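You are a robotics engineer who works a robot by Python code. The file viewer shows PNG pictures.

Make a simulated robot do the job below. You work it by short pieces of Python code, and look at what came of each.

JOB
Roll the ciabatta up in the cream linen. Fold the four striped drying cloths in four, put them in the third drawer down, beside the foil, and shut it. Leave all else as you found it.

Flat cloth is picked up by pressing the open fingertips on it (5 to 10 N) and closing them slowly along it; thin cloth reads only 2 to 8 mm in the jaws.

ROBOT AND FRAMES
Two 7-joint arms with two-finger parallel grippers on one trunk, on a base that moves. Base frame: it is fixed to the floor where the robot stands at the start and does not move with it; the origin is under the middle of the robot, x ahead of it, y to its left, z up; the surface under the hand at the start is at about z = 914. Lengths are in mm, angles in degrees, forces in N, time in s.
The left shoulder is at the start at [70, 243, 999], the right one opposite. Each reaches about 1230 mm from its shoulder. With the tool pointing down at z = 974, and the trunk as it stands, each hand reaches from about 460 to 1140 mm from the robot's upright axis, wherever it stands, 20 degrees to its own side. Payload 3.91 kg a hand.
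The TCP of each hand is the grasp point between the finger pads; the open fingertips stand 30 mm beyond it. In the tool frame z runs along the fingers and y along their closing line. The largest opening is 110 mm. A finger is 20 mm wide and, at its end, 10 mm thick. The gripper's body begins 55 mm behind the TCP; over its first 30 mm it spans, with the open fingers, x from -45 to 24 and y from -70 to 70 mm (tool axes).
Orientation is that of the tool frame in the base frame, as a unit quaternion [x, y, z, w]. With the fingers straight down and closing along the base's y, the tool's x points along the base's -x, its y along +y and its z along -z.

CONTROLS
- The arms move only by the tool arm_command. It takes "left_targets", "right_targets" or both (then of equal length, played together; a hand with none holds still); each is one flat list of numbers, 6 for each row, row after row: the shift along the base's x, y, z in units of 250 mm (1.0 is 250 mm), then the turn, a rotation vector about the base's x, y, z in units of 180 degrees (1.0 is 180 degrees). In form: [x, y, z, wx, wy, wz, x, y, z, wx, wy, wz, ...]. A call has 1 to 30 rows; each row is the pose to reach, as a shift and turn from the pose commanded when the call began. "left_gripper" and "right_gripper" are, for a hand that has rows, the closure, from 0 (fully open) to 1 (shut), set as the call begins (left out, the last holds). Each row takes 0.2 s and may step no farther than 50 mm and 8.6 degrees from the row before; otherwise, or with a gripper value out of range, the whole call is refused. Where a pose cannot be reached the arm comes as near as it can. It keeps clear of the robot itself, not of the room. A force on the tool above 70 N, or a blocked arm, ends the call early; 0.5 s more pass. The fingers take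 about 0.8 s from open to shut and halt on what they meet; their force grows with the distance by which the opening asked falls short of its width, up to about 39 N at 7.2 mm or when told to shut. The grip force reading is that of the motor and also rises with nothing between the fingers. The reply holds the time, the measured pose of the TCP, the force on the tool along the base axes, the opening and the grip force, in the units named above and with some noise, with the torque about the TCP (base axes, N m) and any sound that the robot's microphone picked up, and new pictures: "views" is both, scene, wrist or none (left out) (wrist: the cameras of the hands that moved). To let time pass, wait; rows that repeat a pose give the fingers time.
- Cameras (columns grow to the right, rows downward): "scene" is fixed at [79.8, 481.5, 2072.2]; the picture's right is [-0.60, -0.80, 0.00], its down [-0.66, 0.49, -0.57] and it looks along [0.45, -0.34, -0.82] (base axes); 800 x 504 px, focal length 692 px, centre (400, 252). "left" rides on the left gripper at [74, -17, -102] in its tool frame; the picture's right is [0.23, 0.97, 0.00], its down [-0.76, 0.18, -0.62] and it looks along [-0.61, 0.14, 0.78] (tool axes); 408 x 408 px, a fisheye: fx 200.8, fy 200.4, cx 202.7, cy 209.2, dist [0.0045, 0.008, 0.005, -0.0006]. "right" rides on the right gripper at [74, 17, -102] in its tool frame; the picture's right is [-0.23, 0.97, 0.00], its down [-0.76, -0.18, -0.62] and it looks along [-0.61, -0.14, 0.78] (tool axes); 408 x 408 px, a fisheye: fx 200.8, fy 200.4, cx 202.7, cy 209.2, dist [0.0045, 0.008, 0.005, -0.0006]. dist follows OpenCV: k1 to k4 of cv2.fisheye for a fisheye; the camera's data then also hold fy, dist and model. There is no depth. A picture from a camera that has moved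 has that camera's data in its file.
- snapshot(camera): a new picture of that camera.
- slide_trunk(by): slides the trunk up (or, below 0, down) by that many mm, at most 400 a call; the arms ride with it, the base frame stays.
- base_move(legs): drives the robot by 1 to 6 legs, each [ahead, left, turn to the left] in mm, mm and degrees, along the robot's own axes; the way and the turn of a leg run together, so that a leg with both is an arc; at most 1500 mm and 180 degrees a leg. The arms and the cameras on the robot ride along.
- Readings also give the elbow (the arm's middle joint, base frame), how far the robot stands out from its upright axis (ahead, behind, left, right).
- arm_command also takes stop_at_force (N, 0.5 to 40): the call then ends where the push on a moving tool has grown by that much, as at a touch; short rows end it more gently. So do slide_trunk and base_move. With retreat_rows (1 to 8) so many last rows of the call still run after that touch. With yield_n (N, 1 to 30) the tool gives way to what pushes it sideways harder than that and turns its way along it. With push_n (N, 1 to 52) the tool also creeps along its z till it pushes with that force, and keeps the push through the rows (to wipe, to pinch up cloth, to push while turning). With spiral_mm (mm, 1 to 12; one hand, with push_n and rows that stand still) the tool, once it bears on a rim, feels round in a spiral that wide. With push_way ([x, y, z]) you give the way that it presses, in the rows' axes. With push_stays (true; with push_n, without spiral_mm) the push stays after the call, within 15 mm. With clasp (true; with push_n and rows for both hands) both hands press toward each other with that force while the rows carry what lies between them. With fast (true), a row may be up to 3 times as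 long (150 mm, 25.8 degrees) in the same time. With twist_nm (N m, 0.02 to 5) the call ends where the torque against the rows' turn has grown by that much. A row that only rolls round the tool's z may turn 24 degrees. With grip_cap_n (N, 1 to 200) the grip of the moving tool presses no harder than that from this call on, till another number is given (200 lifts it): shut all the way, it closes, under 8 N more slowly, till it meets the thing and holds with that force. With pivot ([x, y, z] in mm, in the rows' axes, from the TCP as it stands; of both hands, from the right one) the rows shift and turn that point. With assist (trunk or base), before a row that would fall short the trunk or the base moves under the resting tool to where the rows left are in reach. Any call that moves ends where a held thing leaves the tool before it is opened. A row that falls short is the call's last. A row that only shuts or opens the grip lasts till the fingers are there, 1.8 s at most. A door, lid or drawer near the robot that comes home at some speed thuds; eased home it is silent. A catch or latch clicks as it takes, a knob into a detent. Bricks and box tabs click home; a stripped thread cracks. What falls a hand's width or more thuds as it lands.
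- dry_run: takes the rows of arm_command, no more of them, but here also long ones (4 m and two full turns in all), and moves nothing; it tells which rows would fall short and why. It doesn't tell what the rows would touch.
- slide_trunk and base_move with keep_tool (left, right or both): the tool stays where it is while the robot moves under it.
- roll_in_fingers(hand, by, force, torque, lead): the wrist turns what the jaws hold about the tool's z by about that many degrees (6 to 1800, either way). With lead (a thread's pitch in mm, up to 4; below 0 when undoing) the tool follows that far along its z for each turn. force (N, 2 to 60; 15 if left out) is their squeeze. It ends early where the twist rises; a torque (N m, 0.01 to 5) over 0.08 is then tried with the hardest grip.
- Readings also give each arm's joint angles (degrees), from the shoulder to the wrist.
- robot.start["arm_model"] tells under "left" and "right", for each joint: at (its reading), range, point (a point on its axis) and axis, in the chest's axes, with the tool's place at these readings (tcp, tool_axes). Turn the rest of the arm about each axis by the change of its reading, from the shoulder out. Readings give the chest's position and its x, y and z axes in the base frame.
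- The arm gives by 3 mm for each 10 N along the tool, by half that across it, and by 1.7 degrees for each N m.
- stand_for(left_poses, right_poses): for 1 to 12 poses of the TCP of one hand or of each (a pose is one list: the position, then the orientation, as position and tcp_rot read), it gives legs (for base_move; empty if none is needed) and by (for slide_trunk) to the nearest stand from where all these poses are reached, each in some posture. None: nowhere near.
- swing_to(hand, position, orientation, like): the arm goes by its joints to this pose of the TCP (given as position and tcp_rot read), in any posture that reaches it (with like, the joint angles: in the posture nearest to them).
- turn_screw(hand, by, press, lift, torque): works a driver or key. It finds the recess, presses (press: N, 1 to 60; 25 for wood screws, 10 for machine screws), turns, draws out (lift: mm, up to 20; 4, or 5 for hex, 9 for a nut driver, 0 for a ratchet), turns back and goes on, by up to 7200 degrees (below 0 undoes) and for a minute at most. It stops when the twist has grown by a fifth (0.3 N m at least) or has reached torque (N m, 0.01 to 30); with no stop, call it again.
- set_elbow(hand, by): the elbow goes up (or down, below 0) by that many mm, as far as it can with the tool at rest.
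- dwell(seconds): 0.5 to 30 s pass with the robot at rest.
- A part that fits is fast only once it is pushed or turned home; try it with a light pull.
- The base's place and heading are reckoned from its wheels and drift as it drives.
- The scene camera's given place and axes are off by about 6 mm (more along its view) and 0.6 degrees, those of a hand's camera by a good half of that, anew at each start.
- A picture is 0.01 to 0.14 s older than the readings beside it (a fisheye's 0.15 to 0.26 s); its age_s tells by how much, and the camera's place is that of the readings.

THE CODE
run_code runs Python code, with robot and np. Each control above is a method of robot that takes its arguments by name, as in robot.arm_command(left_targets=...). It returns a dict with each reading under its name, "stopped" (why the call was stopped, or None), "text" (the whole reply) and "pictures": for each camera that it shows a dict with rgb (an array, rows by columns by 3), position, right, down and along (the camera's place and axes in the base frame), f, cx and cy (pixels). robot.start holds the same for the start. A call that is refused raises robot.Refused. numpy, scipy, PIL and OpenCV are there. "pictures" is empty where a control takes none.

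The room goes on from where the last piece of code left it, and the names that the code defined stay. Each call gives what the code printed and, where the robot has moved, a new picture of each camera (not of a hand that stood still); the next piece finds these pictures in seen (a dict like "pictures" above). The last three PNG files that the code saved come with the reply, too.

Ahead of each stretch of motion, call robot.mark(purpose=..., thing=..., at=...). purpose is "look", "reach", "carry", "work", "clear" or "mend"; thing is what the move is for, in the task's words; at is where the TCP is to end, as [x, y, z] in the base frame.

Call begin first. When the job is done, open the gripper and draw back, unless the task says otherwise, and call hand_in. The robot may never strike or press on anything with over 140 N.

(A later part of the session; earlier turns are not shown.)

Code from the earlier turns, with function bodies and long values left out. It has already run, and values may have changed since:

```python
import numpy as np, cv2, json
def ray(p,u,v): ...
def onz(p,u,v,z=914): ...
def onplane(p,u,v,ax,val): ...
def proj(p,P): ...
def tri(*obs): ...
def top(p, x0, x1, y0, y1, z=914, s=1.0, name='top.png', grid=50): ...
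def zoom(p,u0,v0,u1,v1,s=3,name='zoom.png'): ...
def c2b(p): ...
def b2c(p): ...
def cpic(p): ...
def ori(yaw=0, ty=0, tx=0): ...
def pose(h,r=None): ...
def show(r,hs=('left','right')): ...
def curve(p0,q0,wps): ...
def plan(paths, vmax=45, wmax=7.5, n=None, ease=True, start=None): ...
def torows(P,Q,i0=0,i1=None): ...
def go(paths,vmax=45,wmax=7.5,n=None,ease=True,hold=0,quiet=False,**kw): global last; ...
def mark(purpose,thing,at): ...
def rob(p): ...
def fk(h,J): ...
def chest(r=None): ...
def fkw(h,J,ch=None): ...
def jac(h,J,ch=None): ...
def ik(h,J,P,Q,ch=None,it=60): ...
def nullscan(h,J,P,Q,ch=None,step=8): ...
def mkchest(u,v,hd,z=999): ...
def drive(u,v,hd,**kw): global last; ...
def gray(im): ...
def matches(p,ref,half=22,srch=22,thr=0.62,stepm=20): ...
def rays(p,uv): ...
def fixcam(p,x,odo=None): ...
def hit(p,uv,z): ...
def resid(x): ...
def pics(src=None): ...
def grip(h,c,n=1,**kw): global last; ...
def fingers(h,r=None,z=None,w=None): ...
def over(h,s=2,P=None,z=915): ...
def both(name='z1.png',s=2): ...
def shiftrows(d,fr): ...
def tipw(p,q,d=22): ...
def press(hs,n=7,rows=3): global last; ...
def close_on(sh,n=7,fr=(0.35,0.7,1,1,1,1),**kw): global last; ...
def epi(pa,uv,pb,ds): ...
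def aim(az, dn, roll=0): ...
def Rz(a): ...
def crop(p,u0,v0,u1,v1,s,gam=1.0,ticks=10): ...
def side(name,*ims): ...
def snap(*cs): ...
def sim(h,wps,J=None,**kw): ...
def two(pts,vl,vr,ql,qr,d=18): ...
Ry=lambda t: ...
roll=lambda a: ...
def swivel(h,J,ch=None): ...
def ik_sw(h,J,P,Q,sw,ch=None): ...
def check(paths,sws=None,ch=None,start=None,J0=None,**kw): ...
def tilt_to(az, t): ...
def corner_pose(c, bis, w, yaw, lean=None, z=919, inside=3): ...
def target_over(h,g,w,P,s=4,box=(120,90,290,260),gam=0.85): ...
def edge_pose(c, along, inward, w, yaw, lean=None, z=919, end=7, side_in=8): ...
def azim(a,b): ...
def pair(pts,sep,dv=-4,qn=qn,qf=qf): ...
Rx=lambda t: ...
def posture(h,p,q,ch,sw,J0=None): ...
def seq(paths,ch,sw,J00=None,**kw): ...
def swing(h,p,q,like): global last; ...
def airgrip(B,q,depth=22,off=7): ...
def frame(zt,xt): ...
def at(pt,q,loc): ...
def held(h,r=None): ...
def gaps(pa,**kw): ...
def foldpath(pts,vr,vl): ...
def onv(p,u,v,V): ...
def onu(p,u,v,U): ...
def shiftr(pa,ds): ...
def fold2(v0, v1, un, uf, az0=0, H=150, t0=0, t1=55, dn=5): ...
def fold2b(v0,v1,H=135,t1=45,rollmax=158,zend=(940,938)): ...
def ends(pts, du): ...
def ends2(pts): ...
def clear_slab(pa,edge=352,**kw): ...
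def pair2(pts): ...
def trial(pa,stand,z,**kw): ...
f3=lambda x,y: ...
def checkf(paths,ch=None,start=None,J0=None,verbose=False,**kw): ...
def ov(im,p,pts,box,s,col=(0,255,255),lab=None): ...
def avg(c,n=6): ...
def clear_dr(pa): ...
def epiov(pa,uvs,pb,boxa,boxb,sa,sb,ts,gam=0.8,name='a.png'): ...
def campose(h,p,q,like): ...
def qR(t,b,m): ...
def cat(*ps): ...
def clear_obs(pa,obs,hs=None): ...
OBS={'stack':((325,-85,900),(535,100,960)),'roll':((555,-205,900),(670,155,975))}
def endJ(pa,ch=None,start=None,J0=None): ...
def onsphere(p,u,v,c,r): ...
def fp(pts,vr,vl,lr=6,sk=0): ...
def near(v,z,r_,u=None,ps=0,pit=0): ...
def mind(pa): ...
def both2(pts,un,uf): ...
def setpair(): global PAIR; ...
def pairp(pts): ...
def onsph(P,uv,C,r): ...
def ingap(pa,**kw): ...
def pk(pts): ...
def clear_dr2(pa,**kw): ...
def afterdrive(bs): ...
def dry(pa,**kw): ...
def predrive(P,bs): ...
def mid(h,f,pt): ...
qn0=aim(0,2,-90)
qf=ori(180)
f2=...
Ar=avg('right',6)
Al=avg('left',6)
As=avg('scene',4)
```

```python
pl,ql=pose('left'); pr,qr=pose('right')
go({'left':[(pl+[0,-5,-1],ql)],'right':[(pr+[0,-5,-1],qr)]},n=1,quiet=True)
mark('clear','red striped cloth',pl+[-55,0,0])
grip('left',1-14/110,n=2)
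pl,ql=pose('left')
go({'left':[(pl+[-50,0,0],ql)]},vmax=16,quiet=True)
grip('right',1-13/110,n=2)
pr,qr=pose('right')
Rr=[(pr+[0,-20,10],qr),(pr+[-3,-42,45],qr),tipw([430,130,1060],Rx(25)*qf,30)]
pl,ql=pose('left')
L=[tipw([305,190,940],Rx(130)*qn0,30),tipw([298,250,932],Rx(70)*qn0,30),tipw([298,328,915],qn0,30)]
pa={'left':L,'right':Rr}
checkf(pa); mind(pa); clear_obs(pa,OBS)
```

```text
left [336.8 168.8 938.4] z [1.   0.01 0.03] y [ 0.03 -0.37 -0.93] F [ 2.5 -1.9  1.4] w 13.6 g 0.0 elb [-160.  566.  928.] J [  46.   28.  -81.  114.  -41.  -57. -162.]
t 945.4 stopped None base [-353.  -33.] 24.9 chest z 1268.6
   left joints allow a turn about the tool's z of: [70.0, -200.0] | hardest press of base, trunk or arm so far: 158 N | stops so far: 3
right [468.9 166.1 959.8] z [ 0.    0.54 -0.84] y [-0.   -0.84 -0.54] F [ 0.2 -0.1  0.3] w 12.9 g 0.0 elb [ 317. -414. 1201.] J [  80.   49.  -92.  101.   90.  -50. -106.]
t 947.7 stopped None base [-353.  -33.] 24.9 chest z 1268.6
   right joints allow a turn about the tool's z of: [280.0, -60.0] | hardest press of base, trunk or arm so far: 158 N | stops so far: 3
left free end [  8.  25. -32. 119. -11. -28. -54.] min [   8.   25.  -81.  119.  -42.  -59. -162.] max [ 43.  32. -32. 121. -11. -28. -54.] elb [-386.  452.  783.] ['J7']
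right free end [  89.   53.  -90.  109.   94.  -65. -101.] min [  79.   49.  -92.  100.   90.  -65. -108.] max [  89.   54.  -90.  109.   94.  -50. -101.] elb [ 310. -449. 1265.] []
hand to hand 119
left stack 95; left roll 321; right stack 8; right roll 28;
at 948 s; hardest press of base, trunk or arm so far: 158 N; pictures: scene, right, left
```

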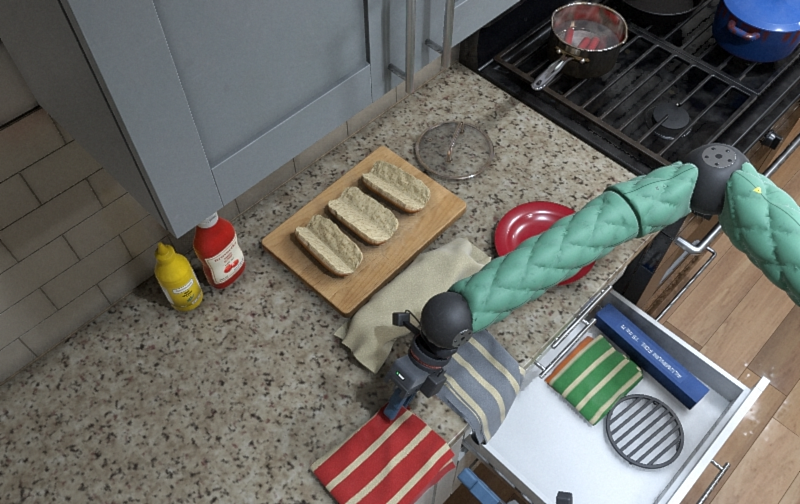

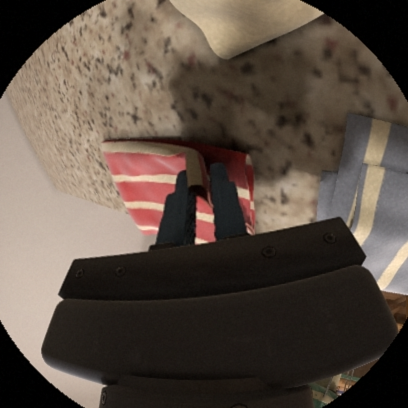

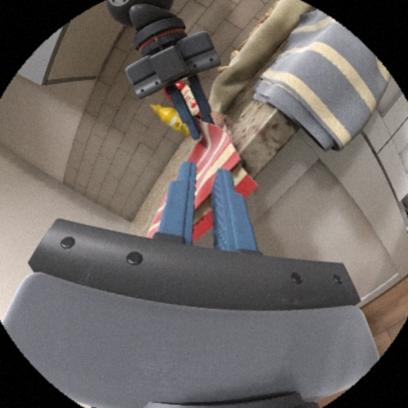

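```python
qs=aim(-10,2,-90)
Rr=[(pr+[0,-19,11],qr),(pr+[-3,-40,48],qr),tipw([400,125,1070],Ry(-15)*Rx(22)*ori(155),30),tipw([335,135,1110],aim(25,45,70),30)]
L=[tipw([308,172,939],Rx(150)*qn0,30),tipw([300,200,938],Rx(115)*qn0,30),tipw([296,265,930],Rx(55)*aim(-5,2,-90),30),tipw([298,336,912],qs,30)]
pa={'left':L,'right':Rr}
ok=checkf(pa); m=mind(pa); dry(pa)
mark('reach','red striped cloth, spine',L[-1][0])
go(pa,vmax=22,wmax=7.5,hold=1,left_gripper=1-50/110)
Ar=avg('right',6); Al=avg('left',8); As=avg('scene',4)
side('a.png',crop(Al,150,80,270,240,6,0.7,20),top(As,300,530,120,400,z=925,s=3,name=None,grid=25))
```

```text
left free end [ 13.  33. -36. 117.   3. -19. -59.] min [  13.   31.  -81.  117.  -43.  -59. -162.] max [ 43.  33. -36. 122.   3. -19. -59.] elb [-387.  523.  824.] ['J7', 'sing']
right free end [ 92.  49. -93. 134.  45. -85. -23.] min [  79.   49.  -93.  100.   45.  -85. -108.] max [ 93.  55. -90. 134.  93. -50. -23.] elb [ 324. -414. 1283.] []
hand to hand 119
every row is in reach
left [268.1 341.5 913.5] z [ 0.99 -0.17 -0.03] y [ 0.03 -0.    1.  ] F [ 2.7 -1.9  1.7] w 49.6 g 0.1 elb [-392.  520.  820.] J [ 12.  33. -35. 118.   3. -20. -59.]
right [ 315.7  126.9 1131.4] z [ 0.64  0.3  -0.71] y [-0.45 -0.6  -0.66] F [ 0.3  0.1 -0.1] w 12.9 g 0.0 elb [ 321. -415. 1288.] J [ 93.  50. -93. 134.  46. -85. -22.]
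t 952.9 stopped None base [-353.  -33.] 24.9 chest z 1267.1
   left joints allow a turn about the tool's z of: [220.0, -160.0] | right joints allow a turn about the tool's z of: [240.0, -180.0] | hardest press of base, trunk or arm so far: 158 N | stops so far: 3
at 953 s; hardest press of base, trunk or arm so far: 158 N; pictures: scene, right, left, a.png
```

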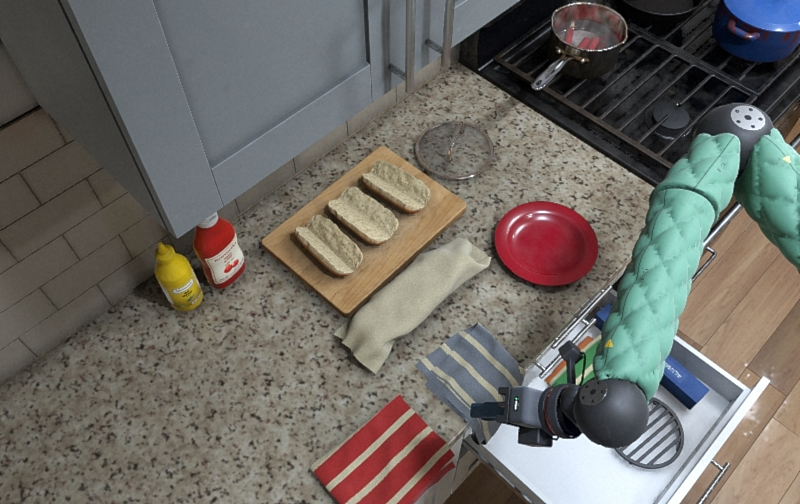

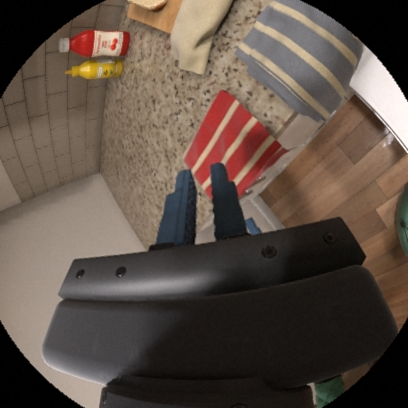

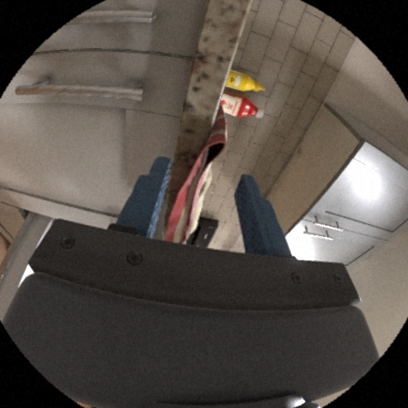

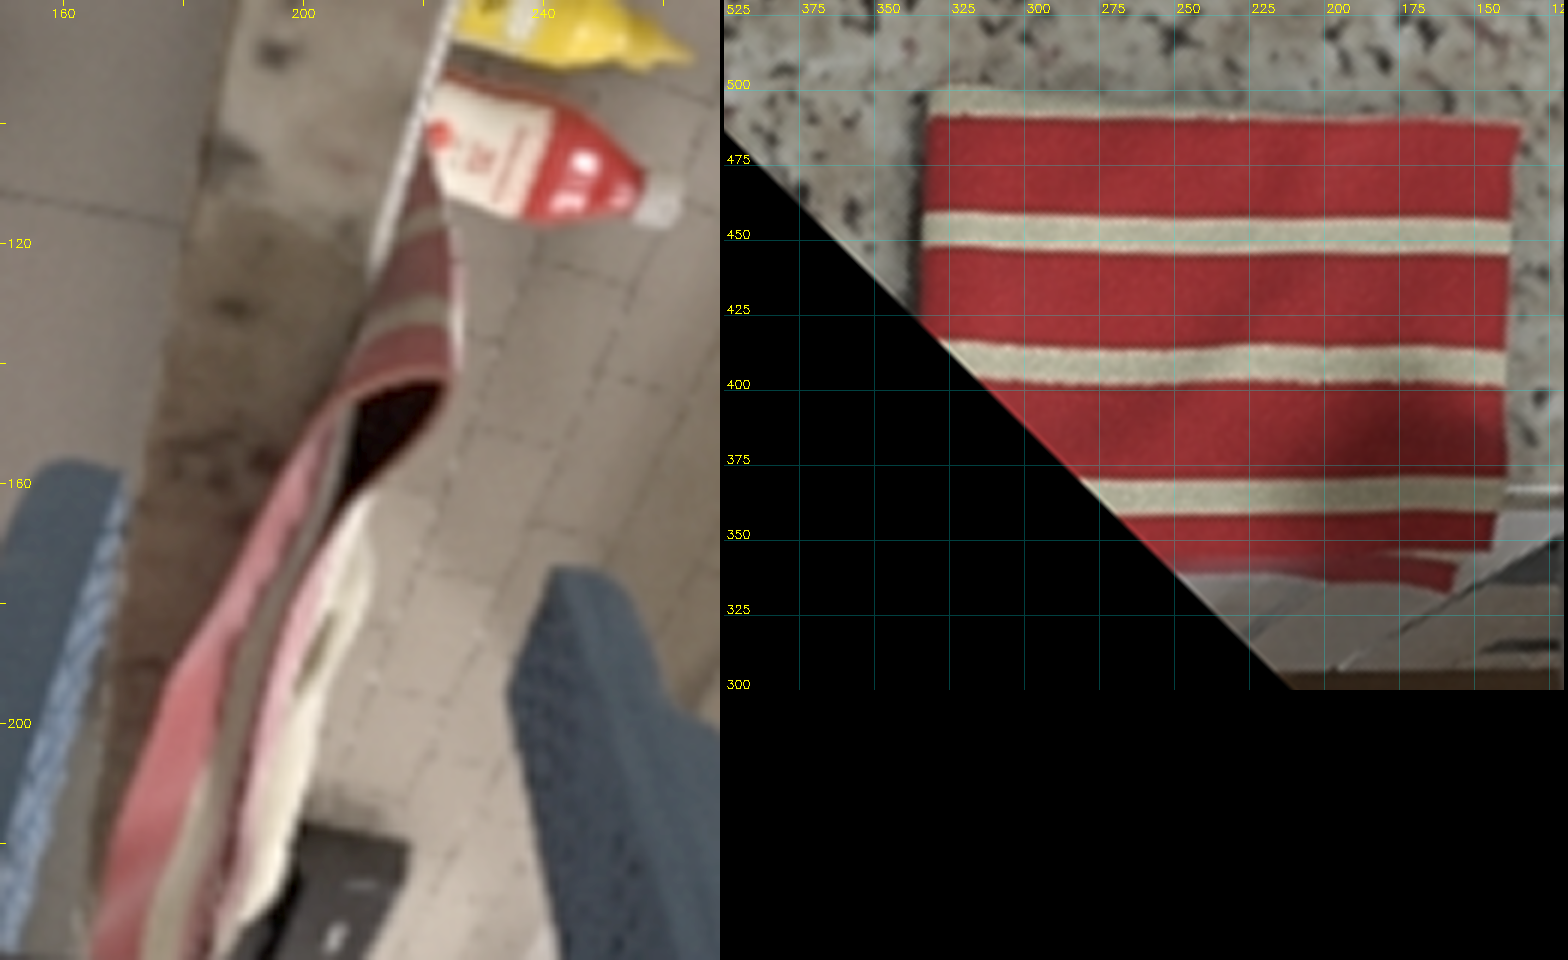

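```python
for uv in((223,143),(206,146),(198,153),(190,172)): print(uv,[np.round(onu(Al,*uv,U)).tolist() for U in(330,338,346)])
print('face',[np.round(onu(Al,*uv,359)).tolist() for uv in((224,82),(212,122),(188,85),(175,155))])
qs=aim(-10,5,-90)
pa={'left':[tipw([335,333,912],qs,30),tipw([354,331,914],qs,30),tipw([355,331,945],qs,30),tipw([373,329,945],qs,30)]}
checkf(pa); clear_slab(pa,edge=357)
for p_,q_ in pa['left']: print(np.round(p_+q_.apply([[10,-25,30],[-10,-25,30],[10,-29,10]])).tolist())
```

```text
(223, 143) [[330.0, 351.0, 926.0], [338.0, 347.0, 927.0], [346.0, 342.0, 928.0]]
(206, 146) [[330.0, 344.0, 913.0], [338.0, 340.0, 914.0], [346.0, 335.0, 914.0]]
(198, 153) [[330.0, 336.0, 908.0], [338.0, 331.0, 909.0], [346.0, 326.0, 909.0]]
(190, 172) [[330.0, 314.0, 905.0], [338.0, 308.0, 906.0], [346.0, 302.0, 906.0]]
face [[359.0, 394.0, 915.0], [359.0, 354.0, 915.0], [359.0, 384.0, 886.0], [359.0, 309.0, 887.0]]
left free end [ 24.  30. -41. 112.   8. -26. -59.] min [ 13.  30. -41. 112.   3. -26. -59.] max [ 24.  33. -36. 117.   8. -20. -59.] elb [-298.  538.  844.] ['sing']
left body clearance to the slab 63
[[335.0, 343.0, 887.0], [331.0, 324.0, 887.0], [315.0, 347.0, 885.0]]
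[[354.0, 341.0, 889.0], [350.0, 322.0, 889.0], [334.0, 345.0, 887.0]]
[[355.0, 341.0, 920.0], [351.0, 322.0, 920.0], [335.0, 345.0, 918.0]]
[[373.0, 339.0, 920.0], [369.0, 320.0, 920.0], [353.0, 343.0, 918.0]]
at 953 s; hardest press of base, trunk or arm so far: 158 N; pictures: none, as the robot has not moved
```

```python
pa={'left':[tipw([330,333,913],qs,30),tipw([354,331,914],qs,30)]}
go(pa,vmax=16,left_gripper=1-34/110,hold=1,quiet=True)
pa={'left':[tipw([354,331,947],qs,30),tipw([372,329,947],qs,30)]}
go({'left':pa['left'][:1]},vmax=12,quiet=True)
go({'left':pa['left'][1:]},vmax=8,hold=1)
Ar=avg('right',4); Al=avg('left',8); As=avg('scene',3)
side('a.png',crop(Al,150,90,270,240,6,0.7,20),top(As,300,530,120,400,z=925,s=3,name=None,grid=25))
```

```text
left [342.8 334.7 950. ] z [ 0.98 -0.18 -0.09] y [ 0.09 -0.02  1.  ] F [ 2.5 -1.8  1.6] w 33.7 g 0.1 elb [-302.  539.  844.] J [ 24.  31. -41. 113.   8. -26. -60.]
t 957.2 stopped None base [-353.  -33.] 24.9 chest z 1268.8
   left joints allow a turn about the tool's z of: [230.0, -130.0] | hardest press of base, trunk or arm so far: 158 N | stops so far: 3
at 957 s; hardest press of base, trunk or arm so far: 158 N; pictures: scene, left, a.png
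```

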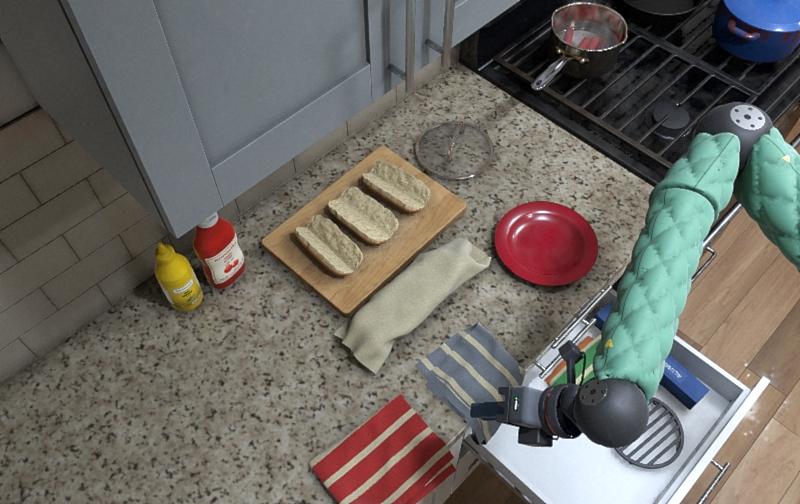

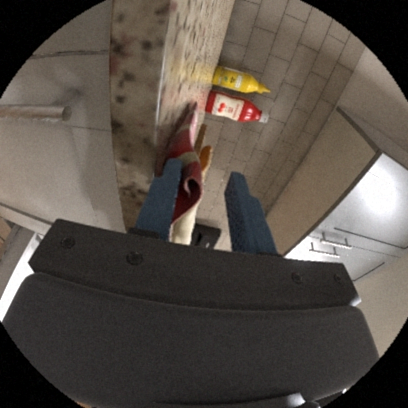

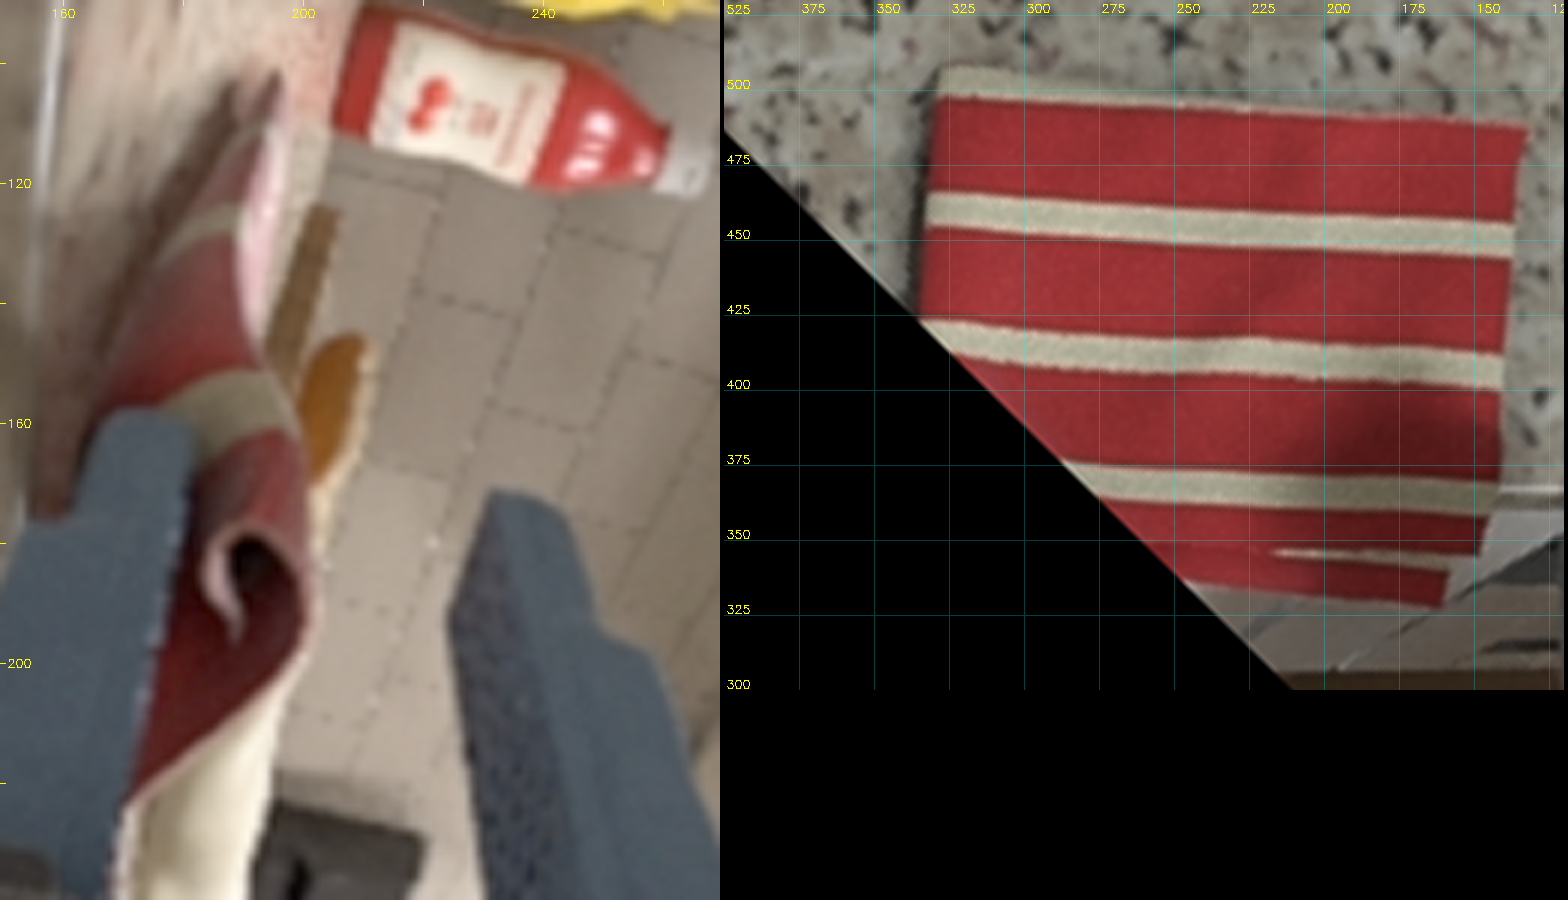

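```python
mark('mend','red striped cloth, spine',tipw([356,331,940],qs,30)[0])
go({'left':[tipw([356,331,945],qs,30)]},vmax=8,hold=1)
Al=avg('left',8); As=avg('scene',3)
side('a.png',crop(Al,150,90,270,240,6,0.55,20),top(As,300,530,120,400,z=925,s=3,name=None,grid=25))
```

```text
left [326.8 336.1 947.1] z [ 0.98 -0.17 -0.09] y [ 0.09 -0.02  1.  ] F [ 2.6 -1.7  1.6] w 33.7 g 0.0 elb [-319.  538.  841.] J [ 22.  31. -40. 115.   7. -27. -60.]
t 958.5 stopped None base [-353.  -33.] 24.9 chest z 1268.8
   left joints allow a turn about the tool's z of: [220.0, -140.0] | hardest press of base, trunk or arm so far: 158 N | stops so far: 3
at 959 s; hardest press of base, trunk or arm so far: 158 N; pictures: scene, left, a.png
```

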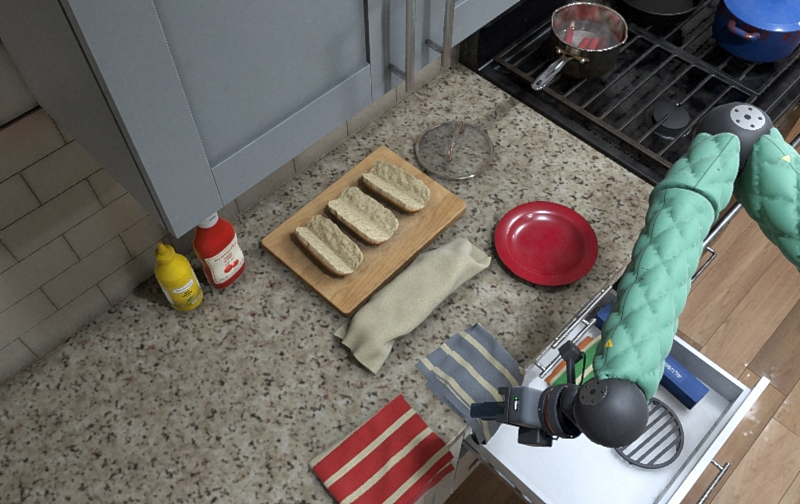

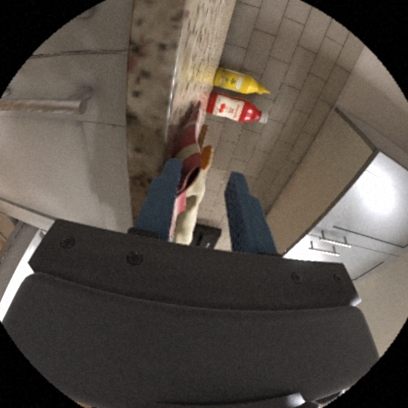

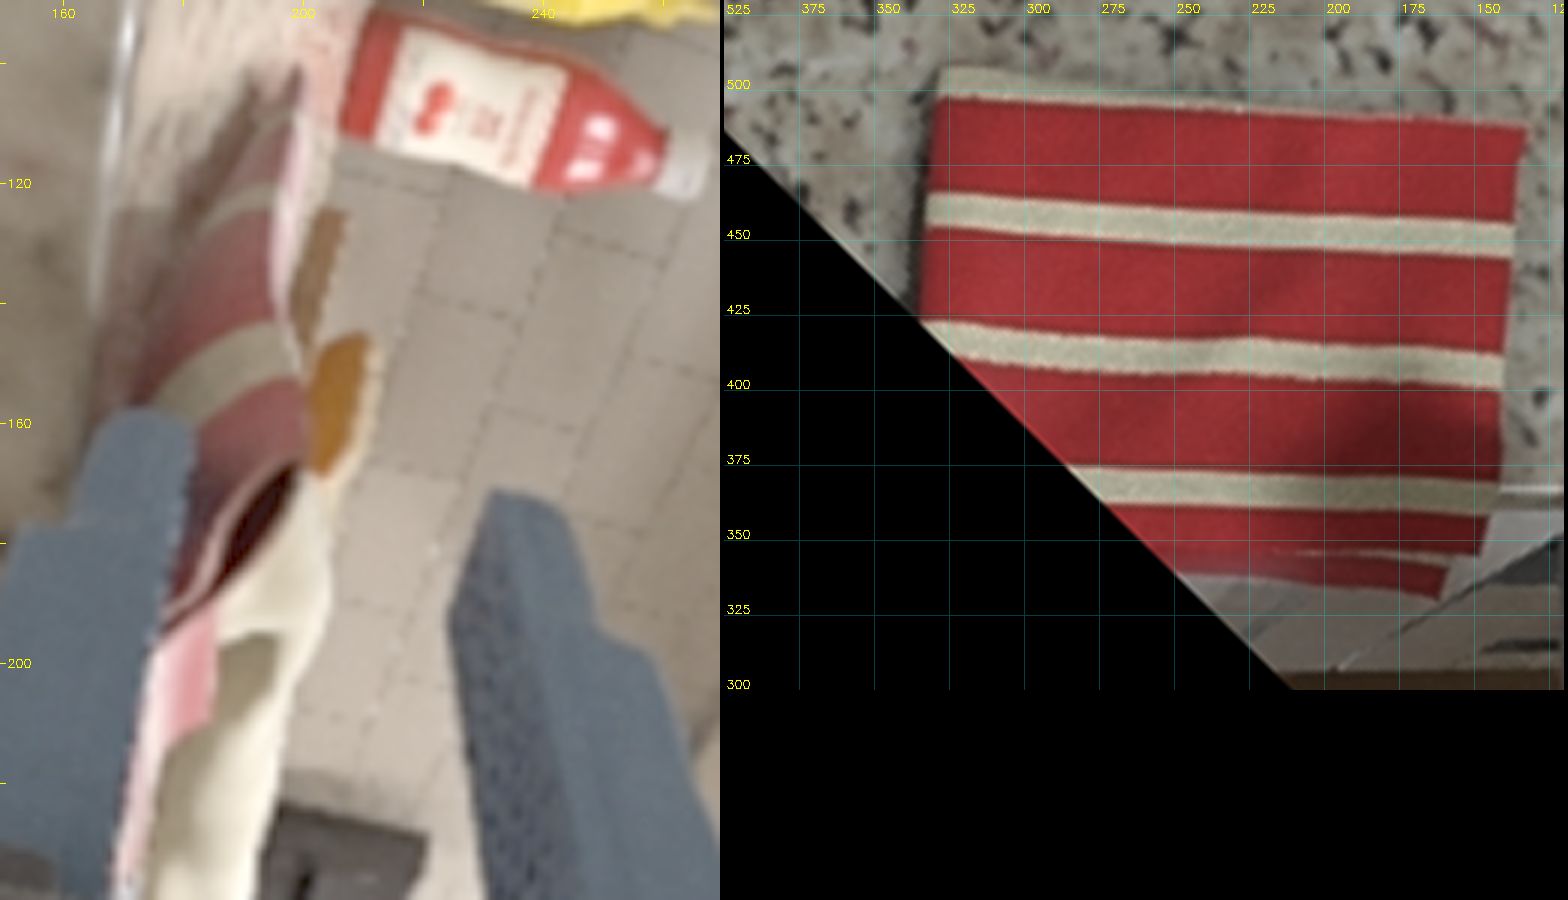

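```python
mark('reach','red striped cloth, spine',tipw([355,331,921],qs,30)[0])
go({'left':[tipw([355,332,930],qs,30)]},n=3,hold=2,left_gripper=1)
go({'left':[tipw([334,333,922],qs,30)]},n=4,hold=1,quiet=True)
go({'left':[tipw([334,333,917],qs,30)]},n=1,hold=3,left_gripper=1-34/110,quiet=True)
Al0=avg('left',4)
go({'left':[tipw([355,333,916],qs,30)]},n=4,hold=1)
Al=avg('left',8); As=avg('scene',3)
side('a.png',crop(Al0,160,110,260,240,6,0.55,20),crop(Al,160,110,260,240,6,0.55,20),top(As,300,530,120,400,z=925,s=2,name=None,grid=25))
```

```text
left [325.5 337.3 932.8] z [ 0.98 -0.17 -0.08] y [ 0.08 -0.01  1.  ] F [ 2.6 -1.7  1.6] w 2.4 g 39.1 elb [-325.  535.  837.] J [ 21.  31. -40. 114.   7. -25. -60.]
t 959.6 stopped None base [-353.  -33.] 24.9 chest z 1268.8
   left joints allow a turn about the tool's z of: [230.0, -140.0] | hardest press of base, trunk or arm so far: 158 N | stops so far: 3
left [325.  337.8 918.5] z [ 0.98 -0.17 -0.09] y [ 0.09 -0.02  1.  ] F [ 2.6 -1.7  1.5] w 34.3 g 0.1 elb [-329.  533.  835.] J [ 20.  31. -40. 113.   6. -24. -59.]
t 963.3 stopped None base [-353.  -33.] 24.9 chest z 1268.8
   left joints allow a turn about the tool's z of: [230.0, -140.0] | hardest press of base, trunk or arm so far: 158 N | stops so far: 3
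at 963 s; hardest press of base, trunk or arm so far: 158 N; pictures: scene, left, a.png
```

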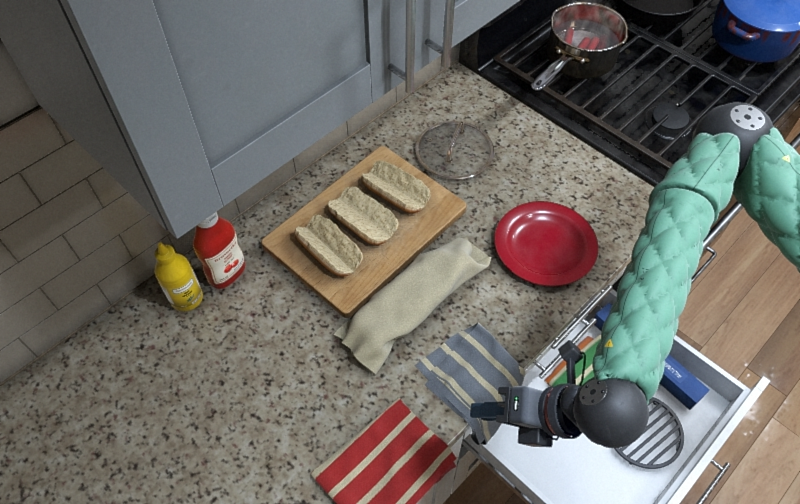

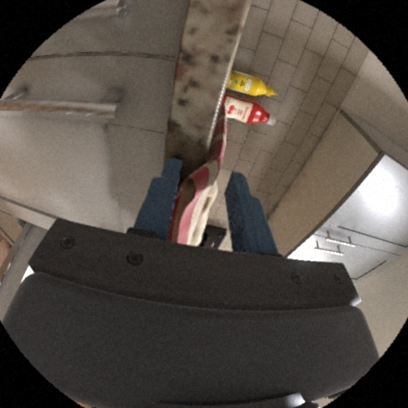

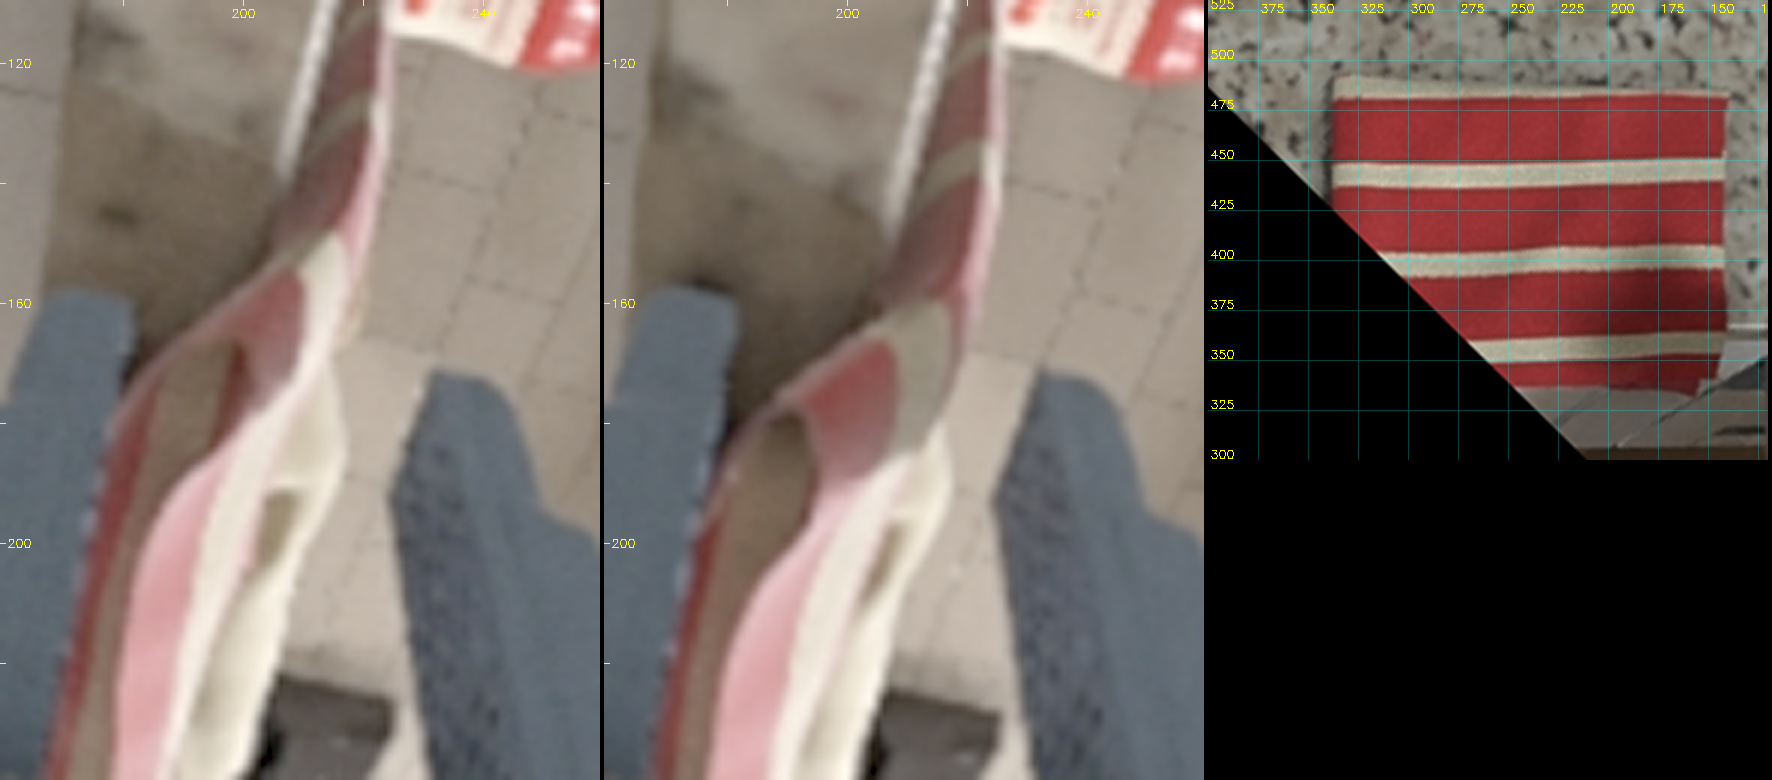

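```python
go({'left':[tipw([355,335,917],qs,30),tipw([354,335,919],qs,30)]},n=2,hold=4,left_gripper=1)
Al=avg('left',8)
side('a.png',crop(Al,160,110,260,240,7,0.55,20))
```

```text
left [325.2 340.1 921.8] z [ 0.98 -0.17 -0.09] y [ 0.09 -0.01  1.  ] F [ 2.7 -1.7  1.6] w 2.7 g 38.4 elb [-328.  535.  837.] J [ 21.  32. -40. 113.   7. -24. -59.]
t 964.6 stopped None base [-353.  -33.] 24.9 chest z 1268.8
   left joints allow a turn about the tool's z of: [230.0, -140.0] | hardest press of base, trunk or arm so far: 158 N | stops so far: 3
at 965 s; hardest press of base, trunk or arm so far: 158 N; pictures: scene, left, a.png
```

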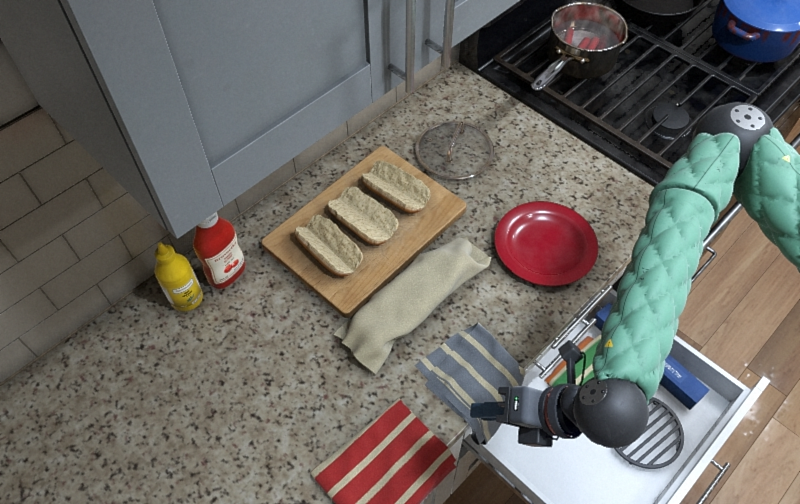

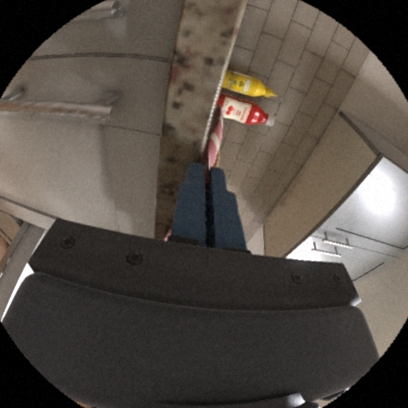

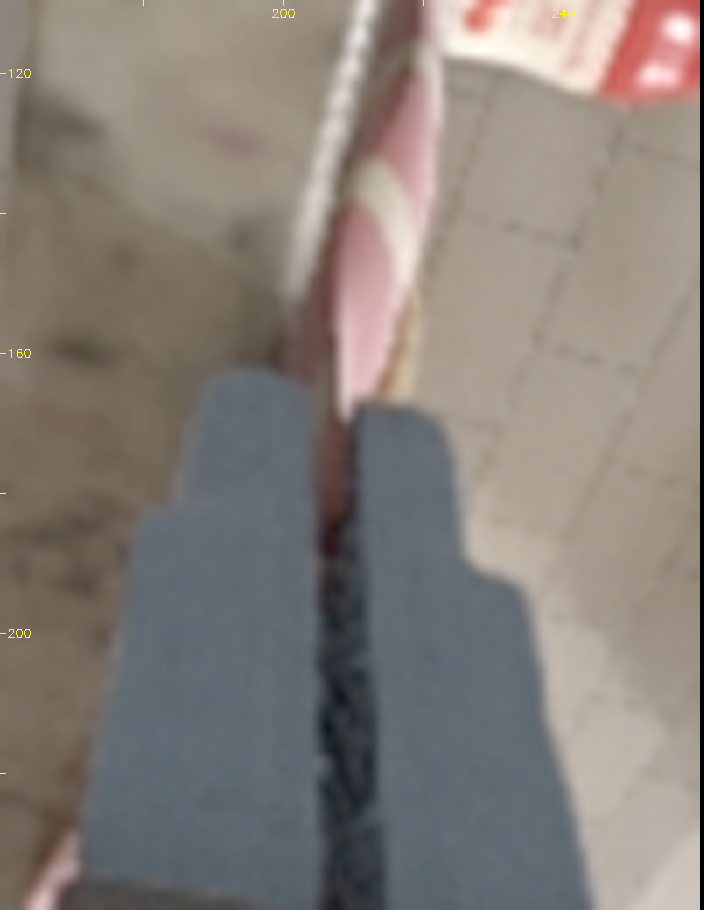

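```python
def sp(u,z,dn,v=331): return tipw([u,v,z],aim(-10,dn,-90),30)
full={'left':[sp(338,909,-22,334),sp(343,903,-25),sp(349,911,-17),sp(354,918,-2)]}
checkf(full); dry(full)
go({'left':[sp(338,909,-22,334)]},vmax=8,wmax=6,quiet=True)
go({'left':[sp(340,904,-25)]},n=1,hold=2,left_gripper=1-40/110,quiet=True)
go({'left':[sp(343,904,-25)]},n=1,hold=1)
Al=avg('left',8); As=avg('scene',3)
side('a.png',crop(Al,150,110,270,240,6,0.55,20),top(As,300,530,120,400,z=925,s=2,name=None,grid=25))
```

```text
left free end [ 17.  28. -37. 110.   0. -15. -57.] min [  8.  18. -40. 103.  -5. -23. -63.] max [ 21.  31. -27. 112.   7.  11. -57.] elb [-335.  503.  814.] ['sing']
every row is in reach
left [316.3 335.3 890.8] z [ 0.89 -0.16  0.42] y [-0.41  0.08  0.91] F [ 2.9 -2.9  2.2] w 39.8 g 0.0 elb [-356.  380.  755.] J [  8.  16. -26. 102.  -5.  16. -64.]
t 967.9 stopped None base [-353.  -33.] 24.9 chest z 1268.8
   left joints allow a turn about the tool's z of: [150.0, -300.0] | hardest press of base, trunk or arm so far: 158 N | stops so far: 3
at 968 s; hardest press of base, trunk or arm so far: 158 N; pictures: scene, left, a.png
```

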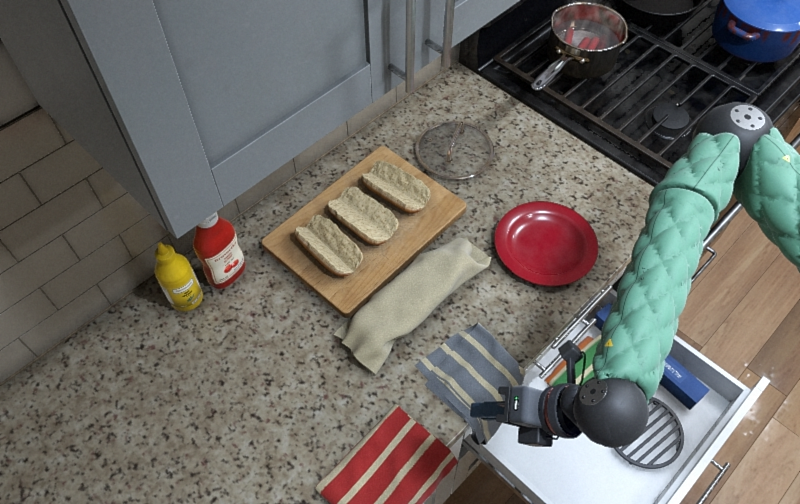

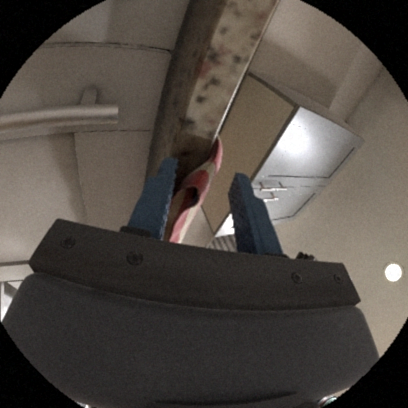

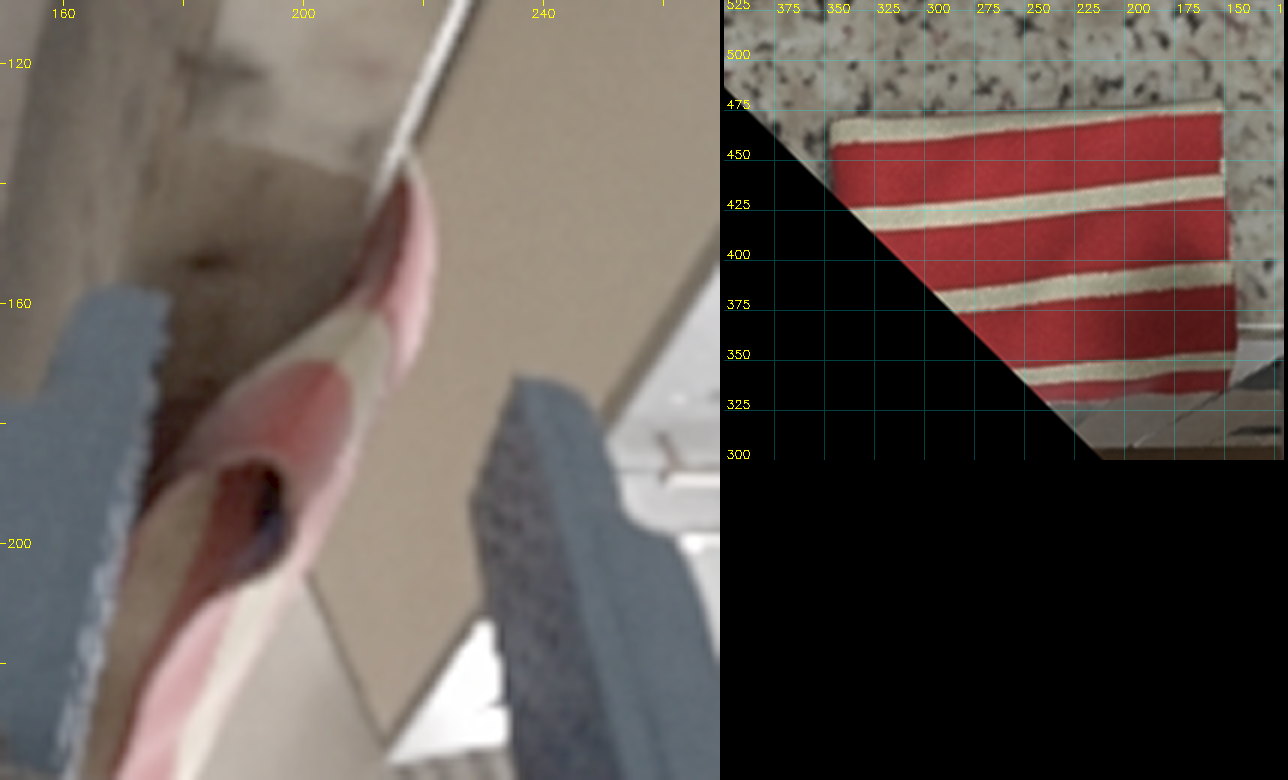

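```python
go({'left':[sp(343,905,-25,338)]},n=1,hold=0,quiet=True)
go({'left':[sp(348,910,-20,338)]},n=2,hold=1,left_gripper=1-18/110,quiet=True)
Al0=avg('left',4)
go({'left':[sp(352,915,-10,338),sp(354,919,-2,338)]},n=3,hold=3,left_gripper=1)
Al=avg('left',8)
side('a.png',crop(Al0,160,110,260,240,7,0.55,20),crop(Al,160,110,260,240,7,0.55,20))
```

```text
left [323.7 344.1 918.2] z [ 0.98 -0.17  0.04] y [-0.04  0.01  1.  ] F [ 2.8 -2.   1.7] w 4.1 g 38.8 elb [-342.  510.  818.] J [ 17.  29. -37. 111.   0. -15. -57.]
t 972.0 stopped None base [-353.  -33.] 24.9 chest z 1268.8
   left joints allow a turn about the tool's z of: [230.0, -170.0] | hardest press of base, trunk or arm so far: 158 N | stops so far: 3
at 972 s; hardest press of base, trunk or arm so far: 158 N; pictures: scene, left, a.png
```

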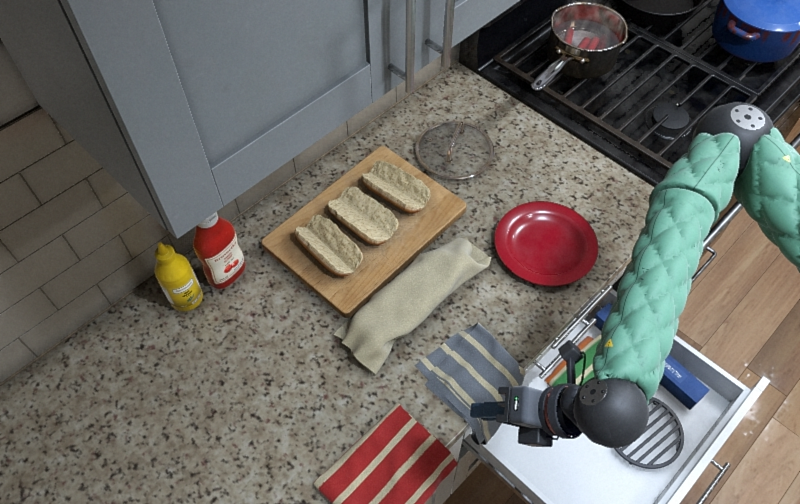

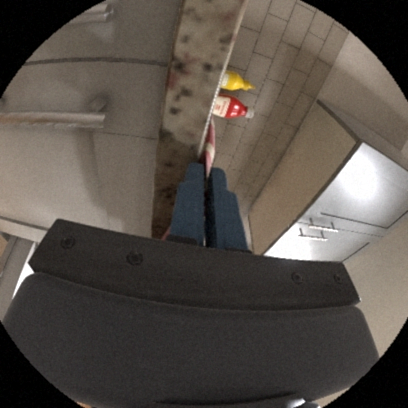

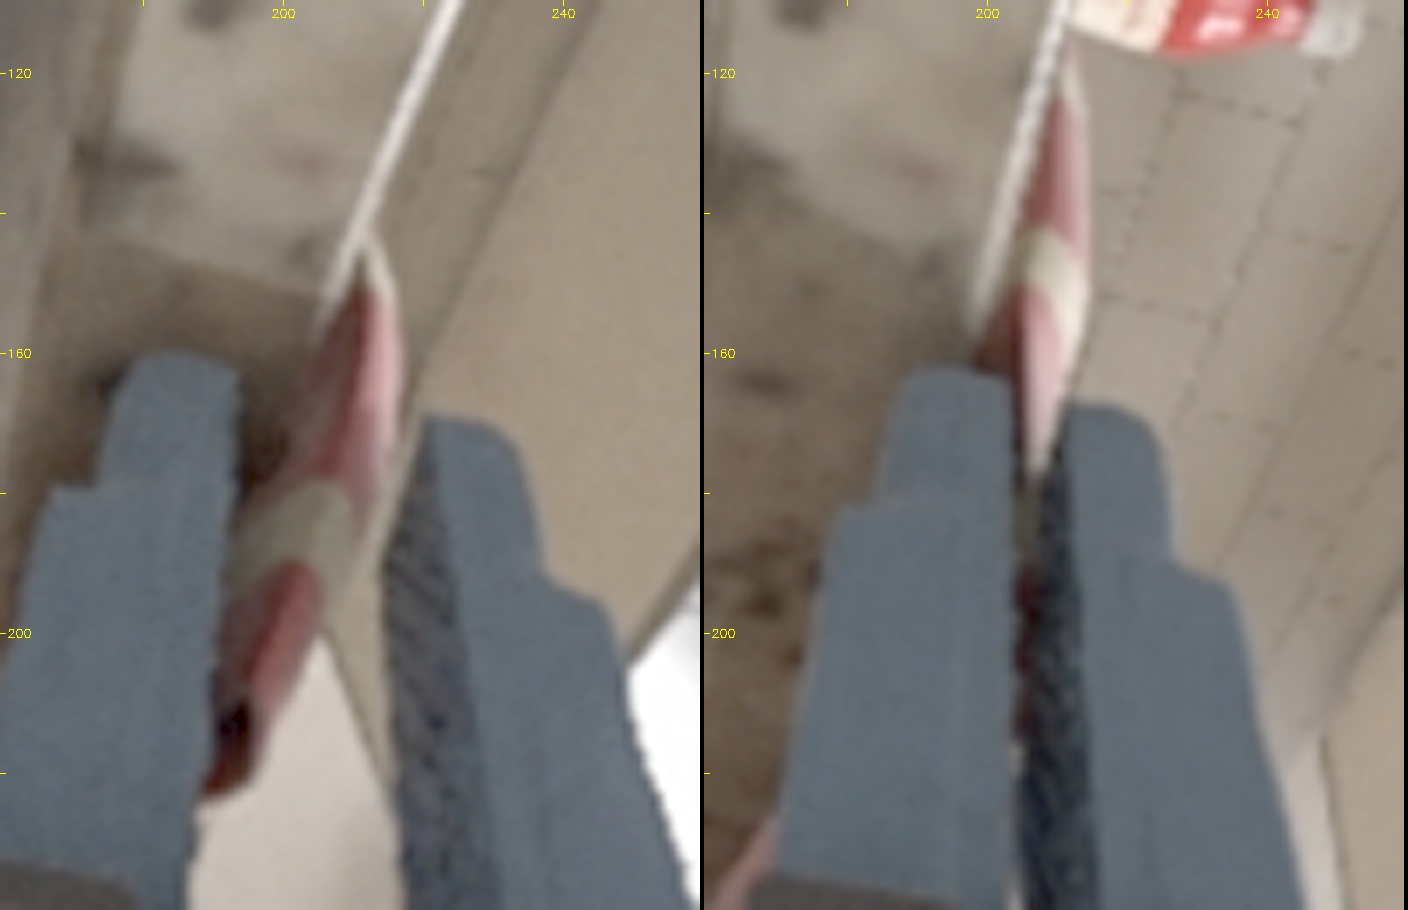

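```python
mark('carry','red striped cloth',[400,280,1292])
last=robot.slide_trunk(by=150); show(last)
L=[tipw([400,325,1170],aim(-4,4,-55),30),tipw([440,290,1290],aim(10,10,0),30)]
Rr=[tipw([300,170,1190],aim(24,22,125),30),tipw([285,225,1108],aim(18,0,180),30)]
pa={'left':L,'right':Rr}
checkf(pa); mind(pa); dry(pa)
```

```text
left [ 324.7  343.9 1067.5] z [ 0.98 -0.17  0.04] y [-0.04  0.01  1.  ] F [ 2.8 -2.   1.5] w 4.1 g 38.8 elb [-342.  508.  966.] J [ 17.  29. -37. 111.   1. -15. -58.]
right [ 316.7  126.3 1281.1] z [ 0.64  0.3  -0.71] y [-0.45 -0.6  -0.66] F [ 0.4 -0.1  0. ] w 12.9 g 0.0 elb [ 320. -416. 1439.] J [ 93.  50. -93. 135.  46. -85. -22.]
t 974.4 stopped None base [-353.  -33.] 24.9 chest z 1418.3
   hardest press of base, trunk or arm so far: 158 N | stops so far: 3
left free end [  63.   30.  -69.  115.   -1.  -67. -111.] min [  17.   29.  -69.  110.   -5.  -67. -111.] max [ 63.  33. -37. 115.   1. -14. -58.] elb [ -94.  618. 1210.] ['sing']
right free end [ 48.  33. -86. 124. -40. -96.  87.] min [ 48.  33. -94. 124. -40. -96. -23.] max [ 93.  49. -86. 138.  45. -84.  87.] elb [ 250. -312. 1107.] []
hand to hand 70
every row is in reach
at 975 s; hardest press of base, trunk or arm so far: 158 N; pictures: scene, right, left
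```

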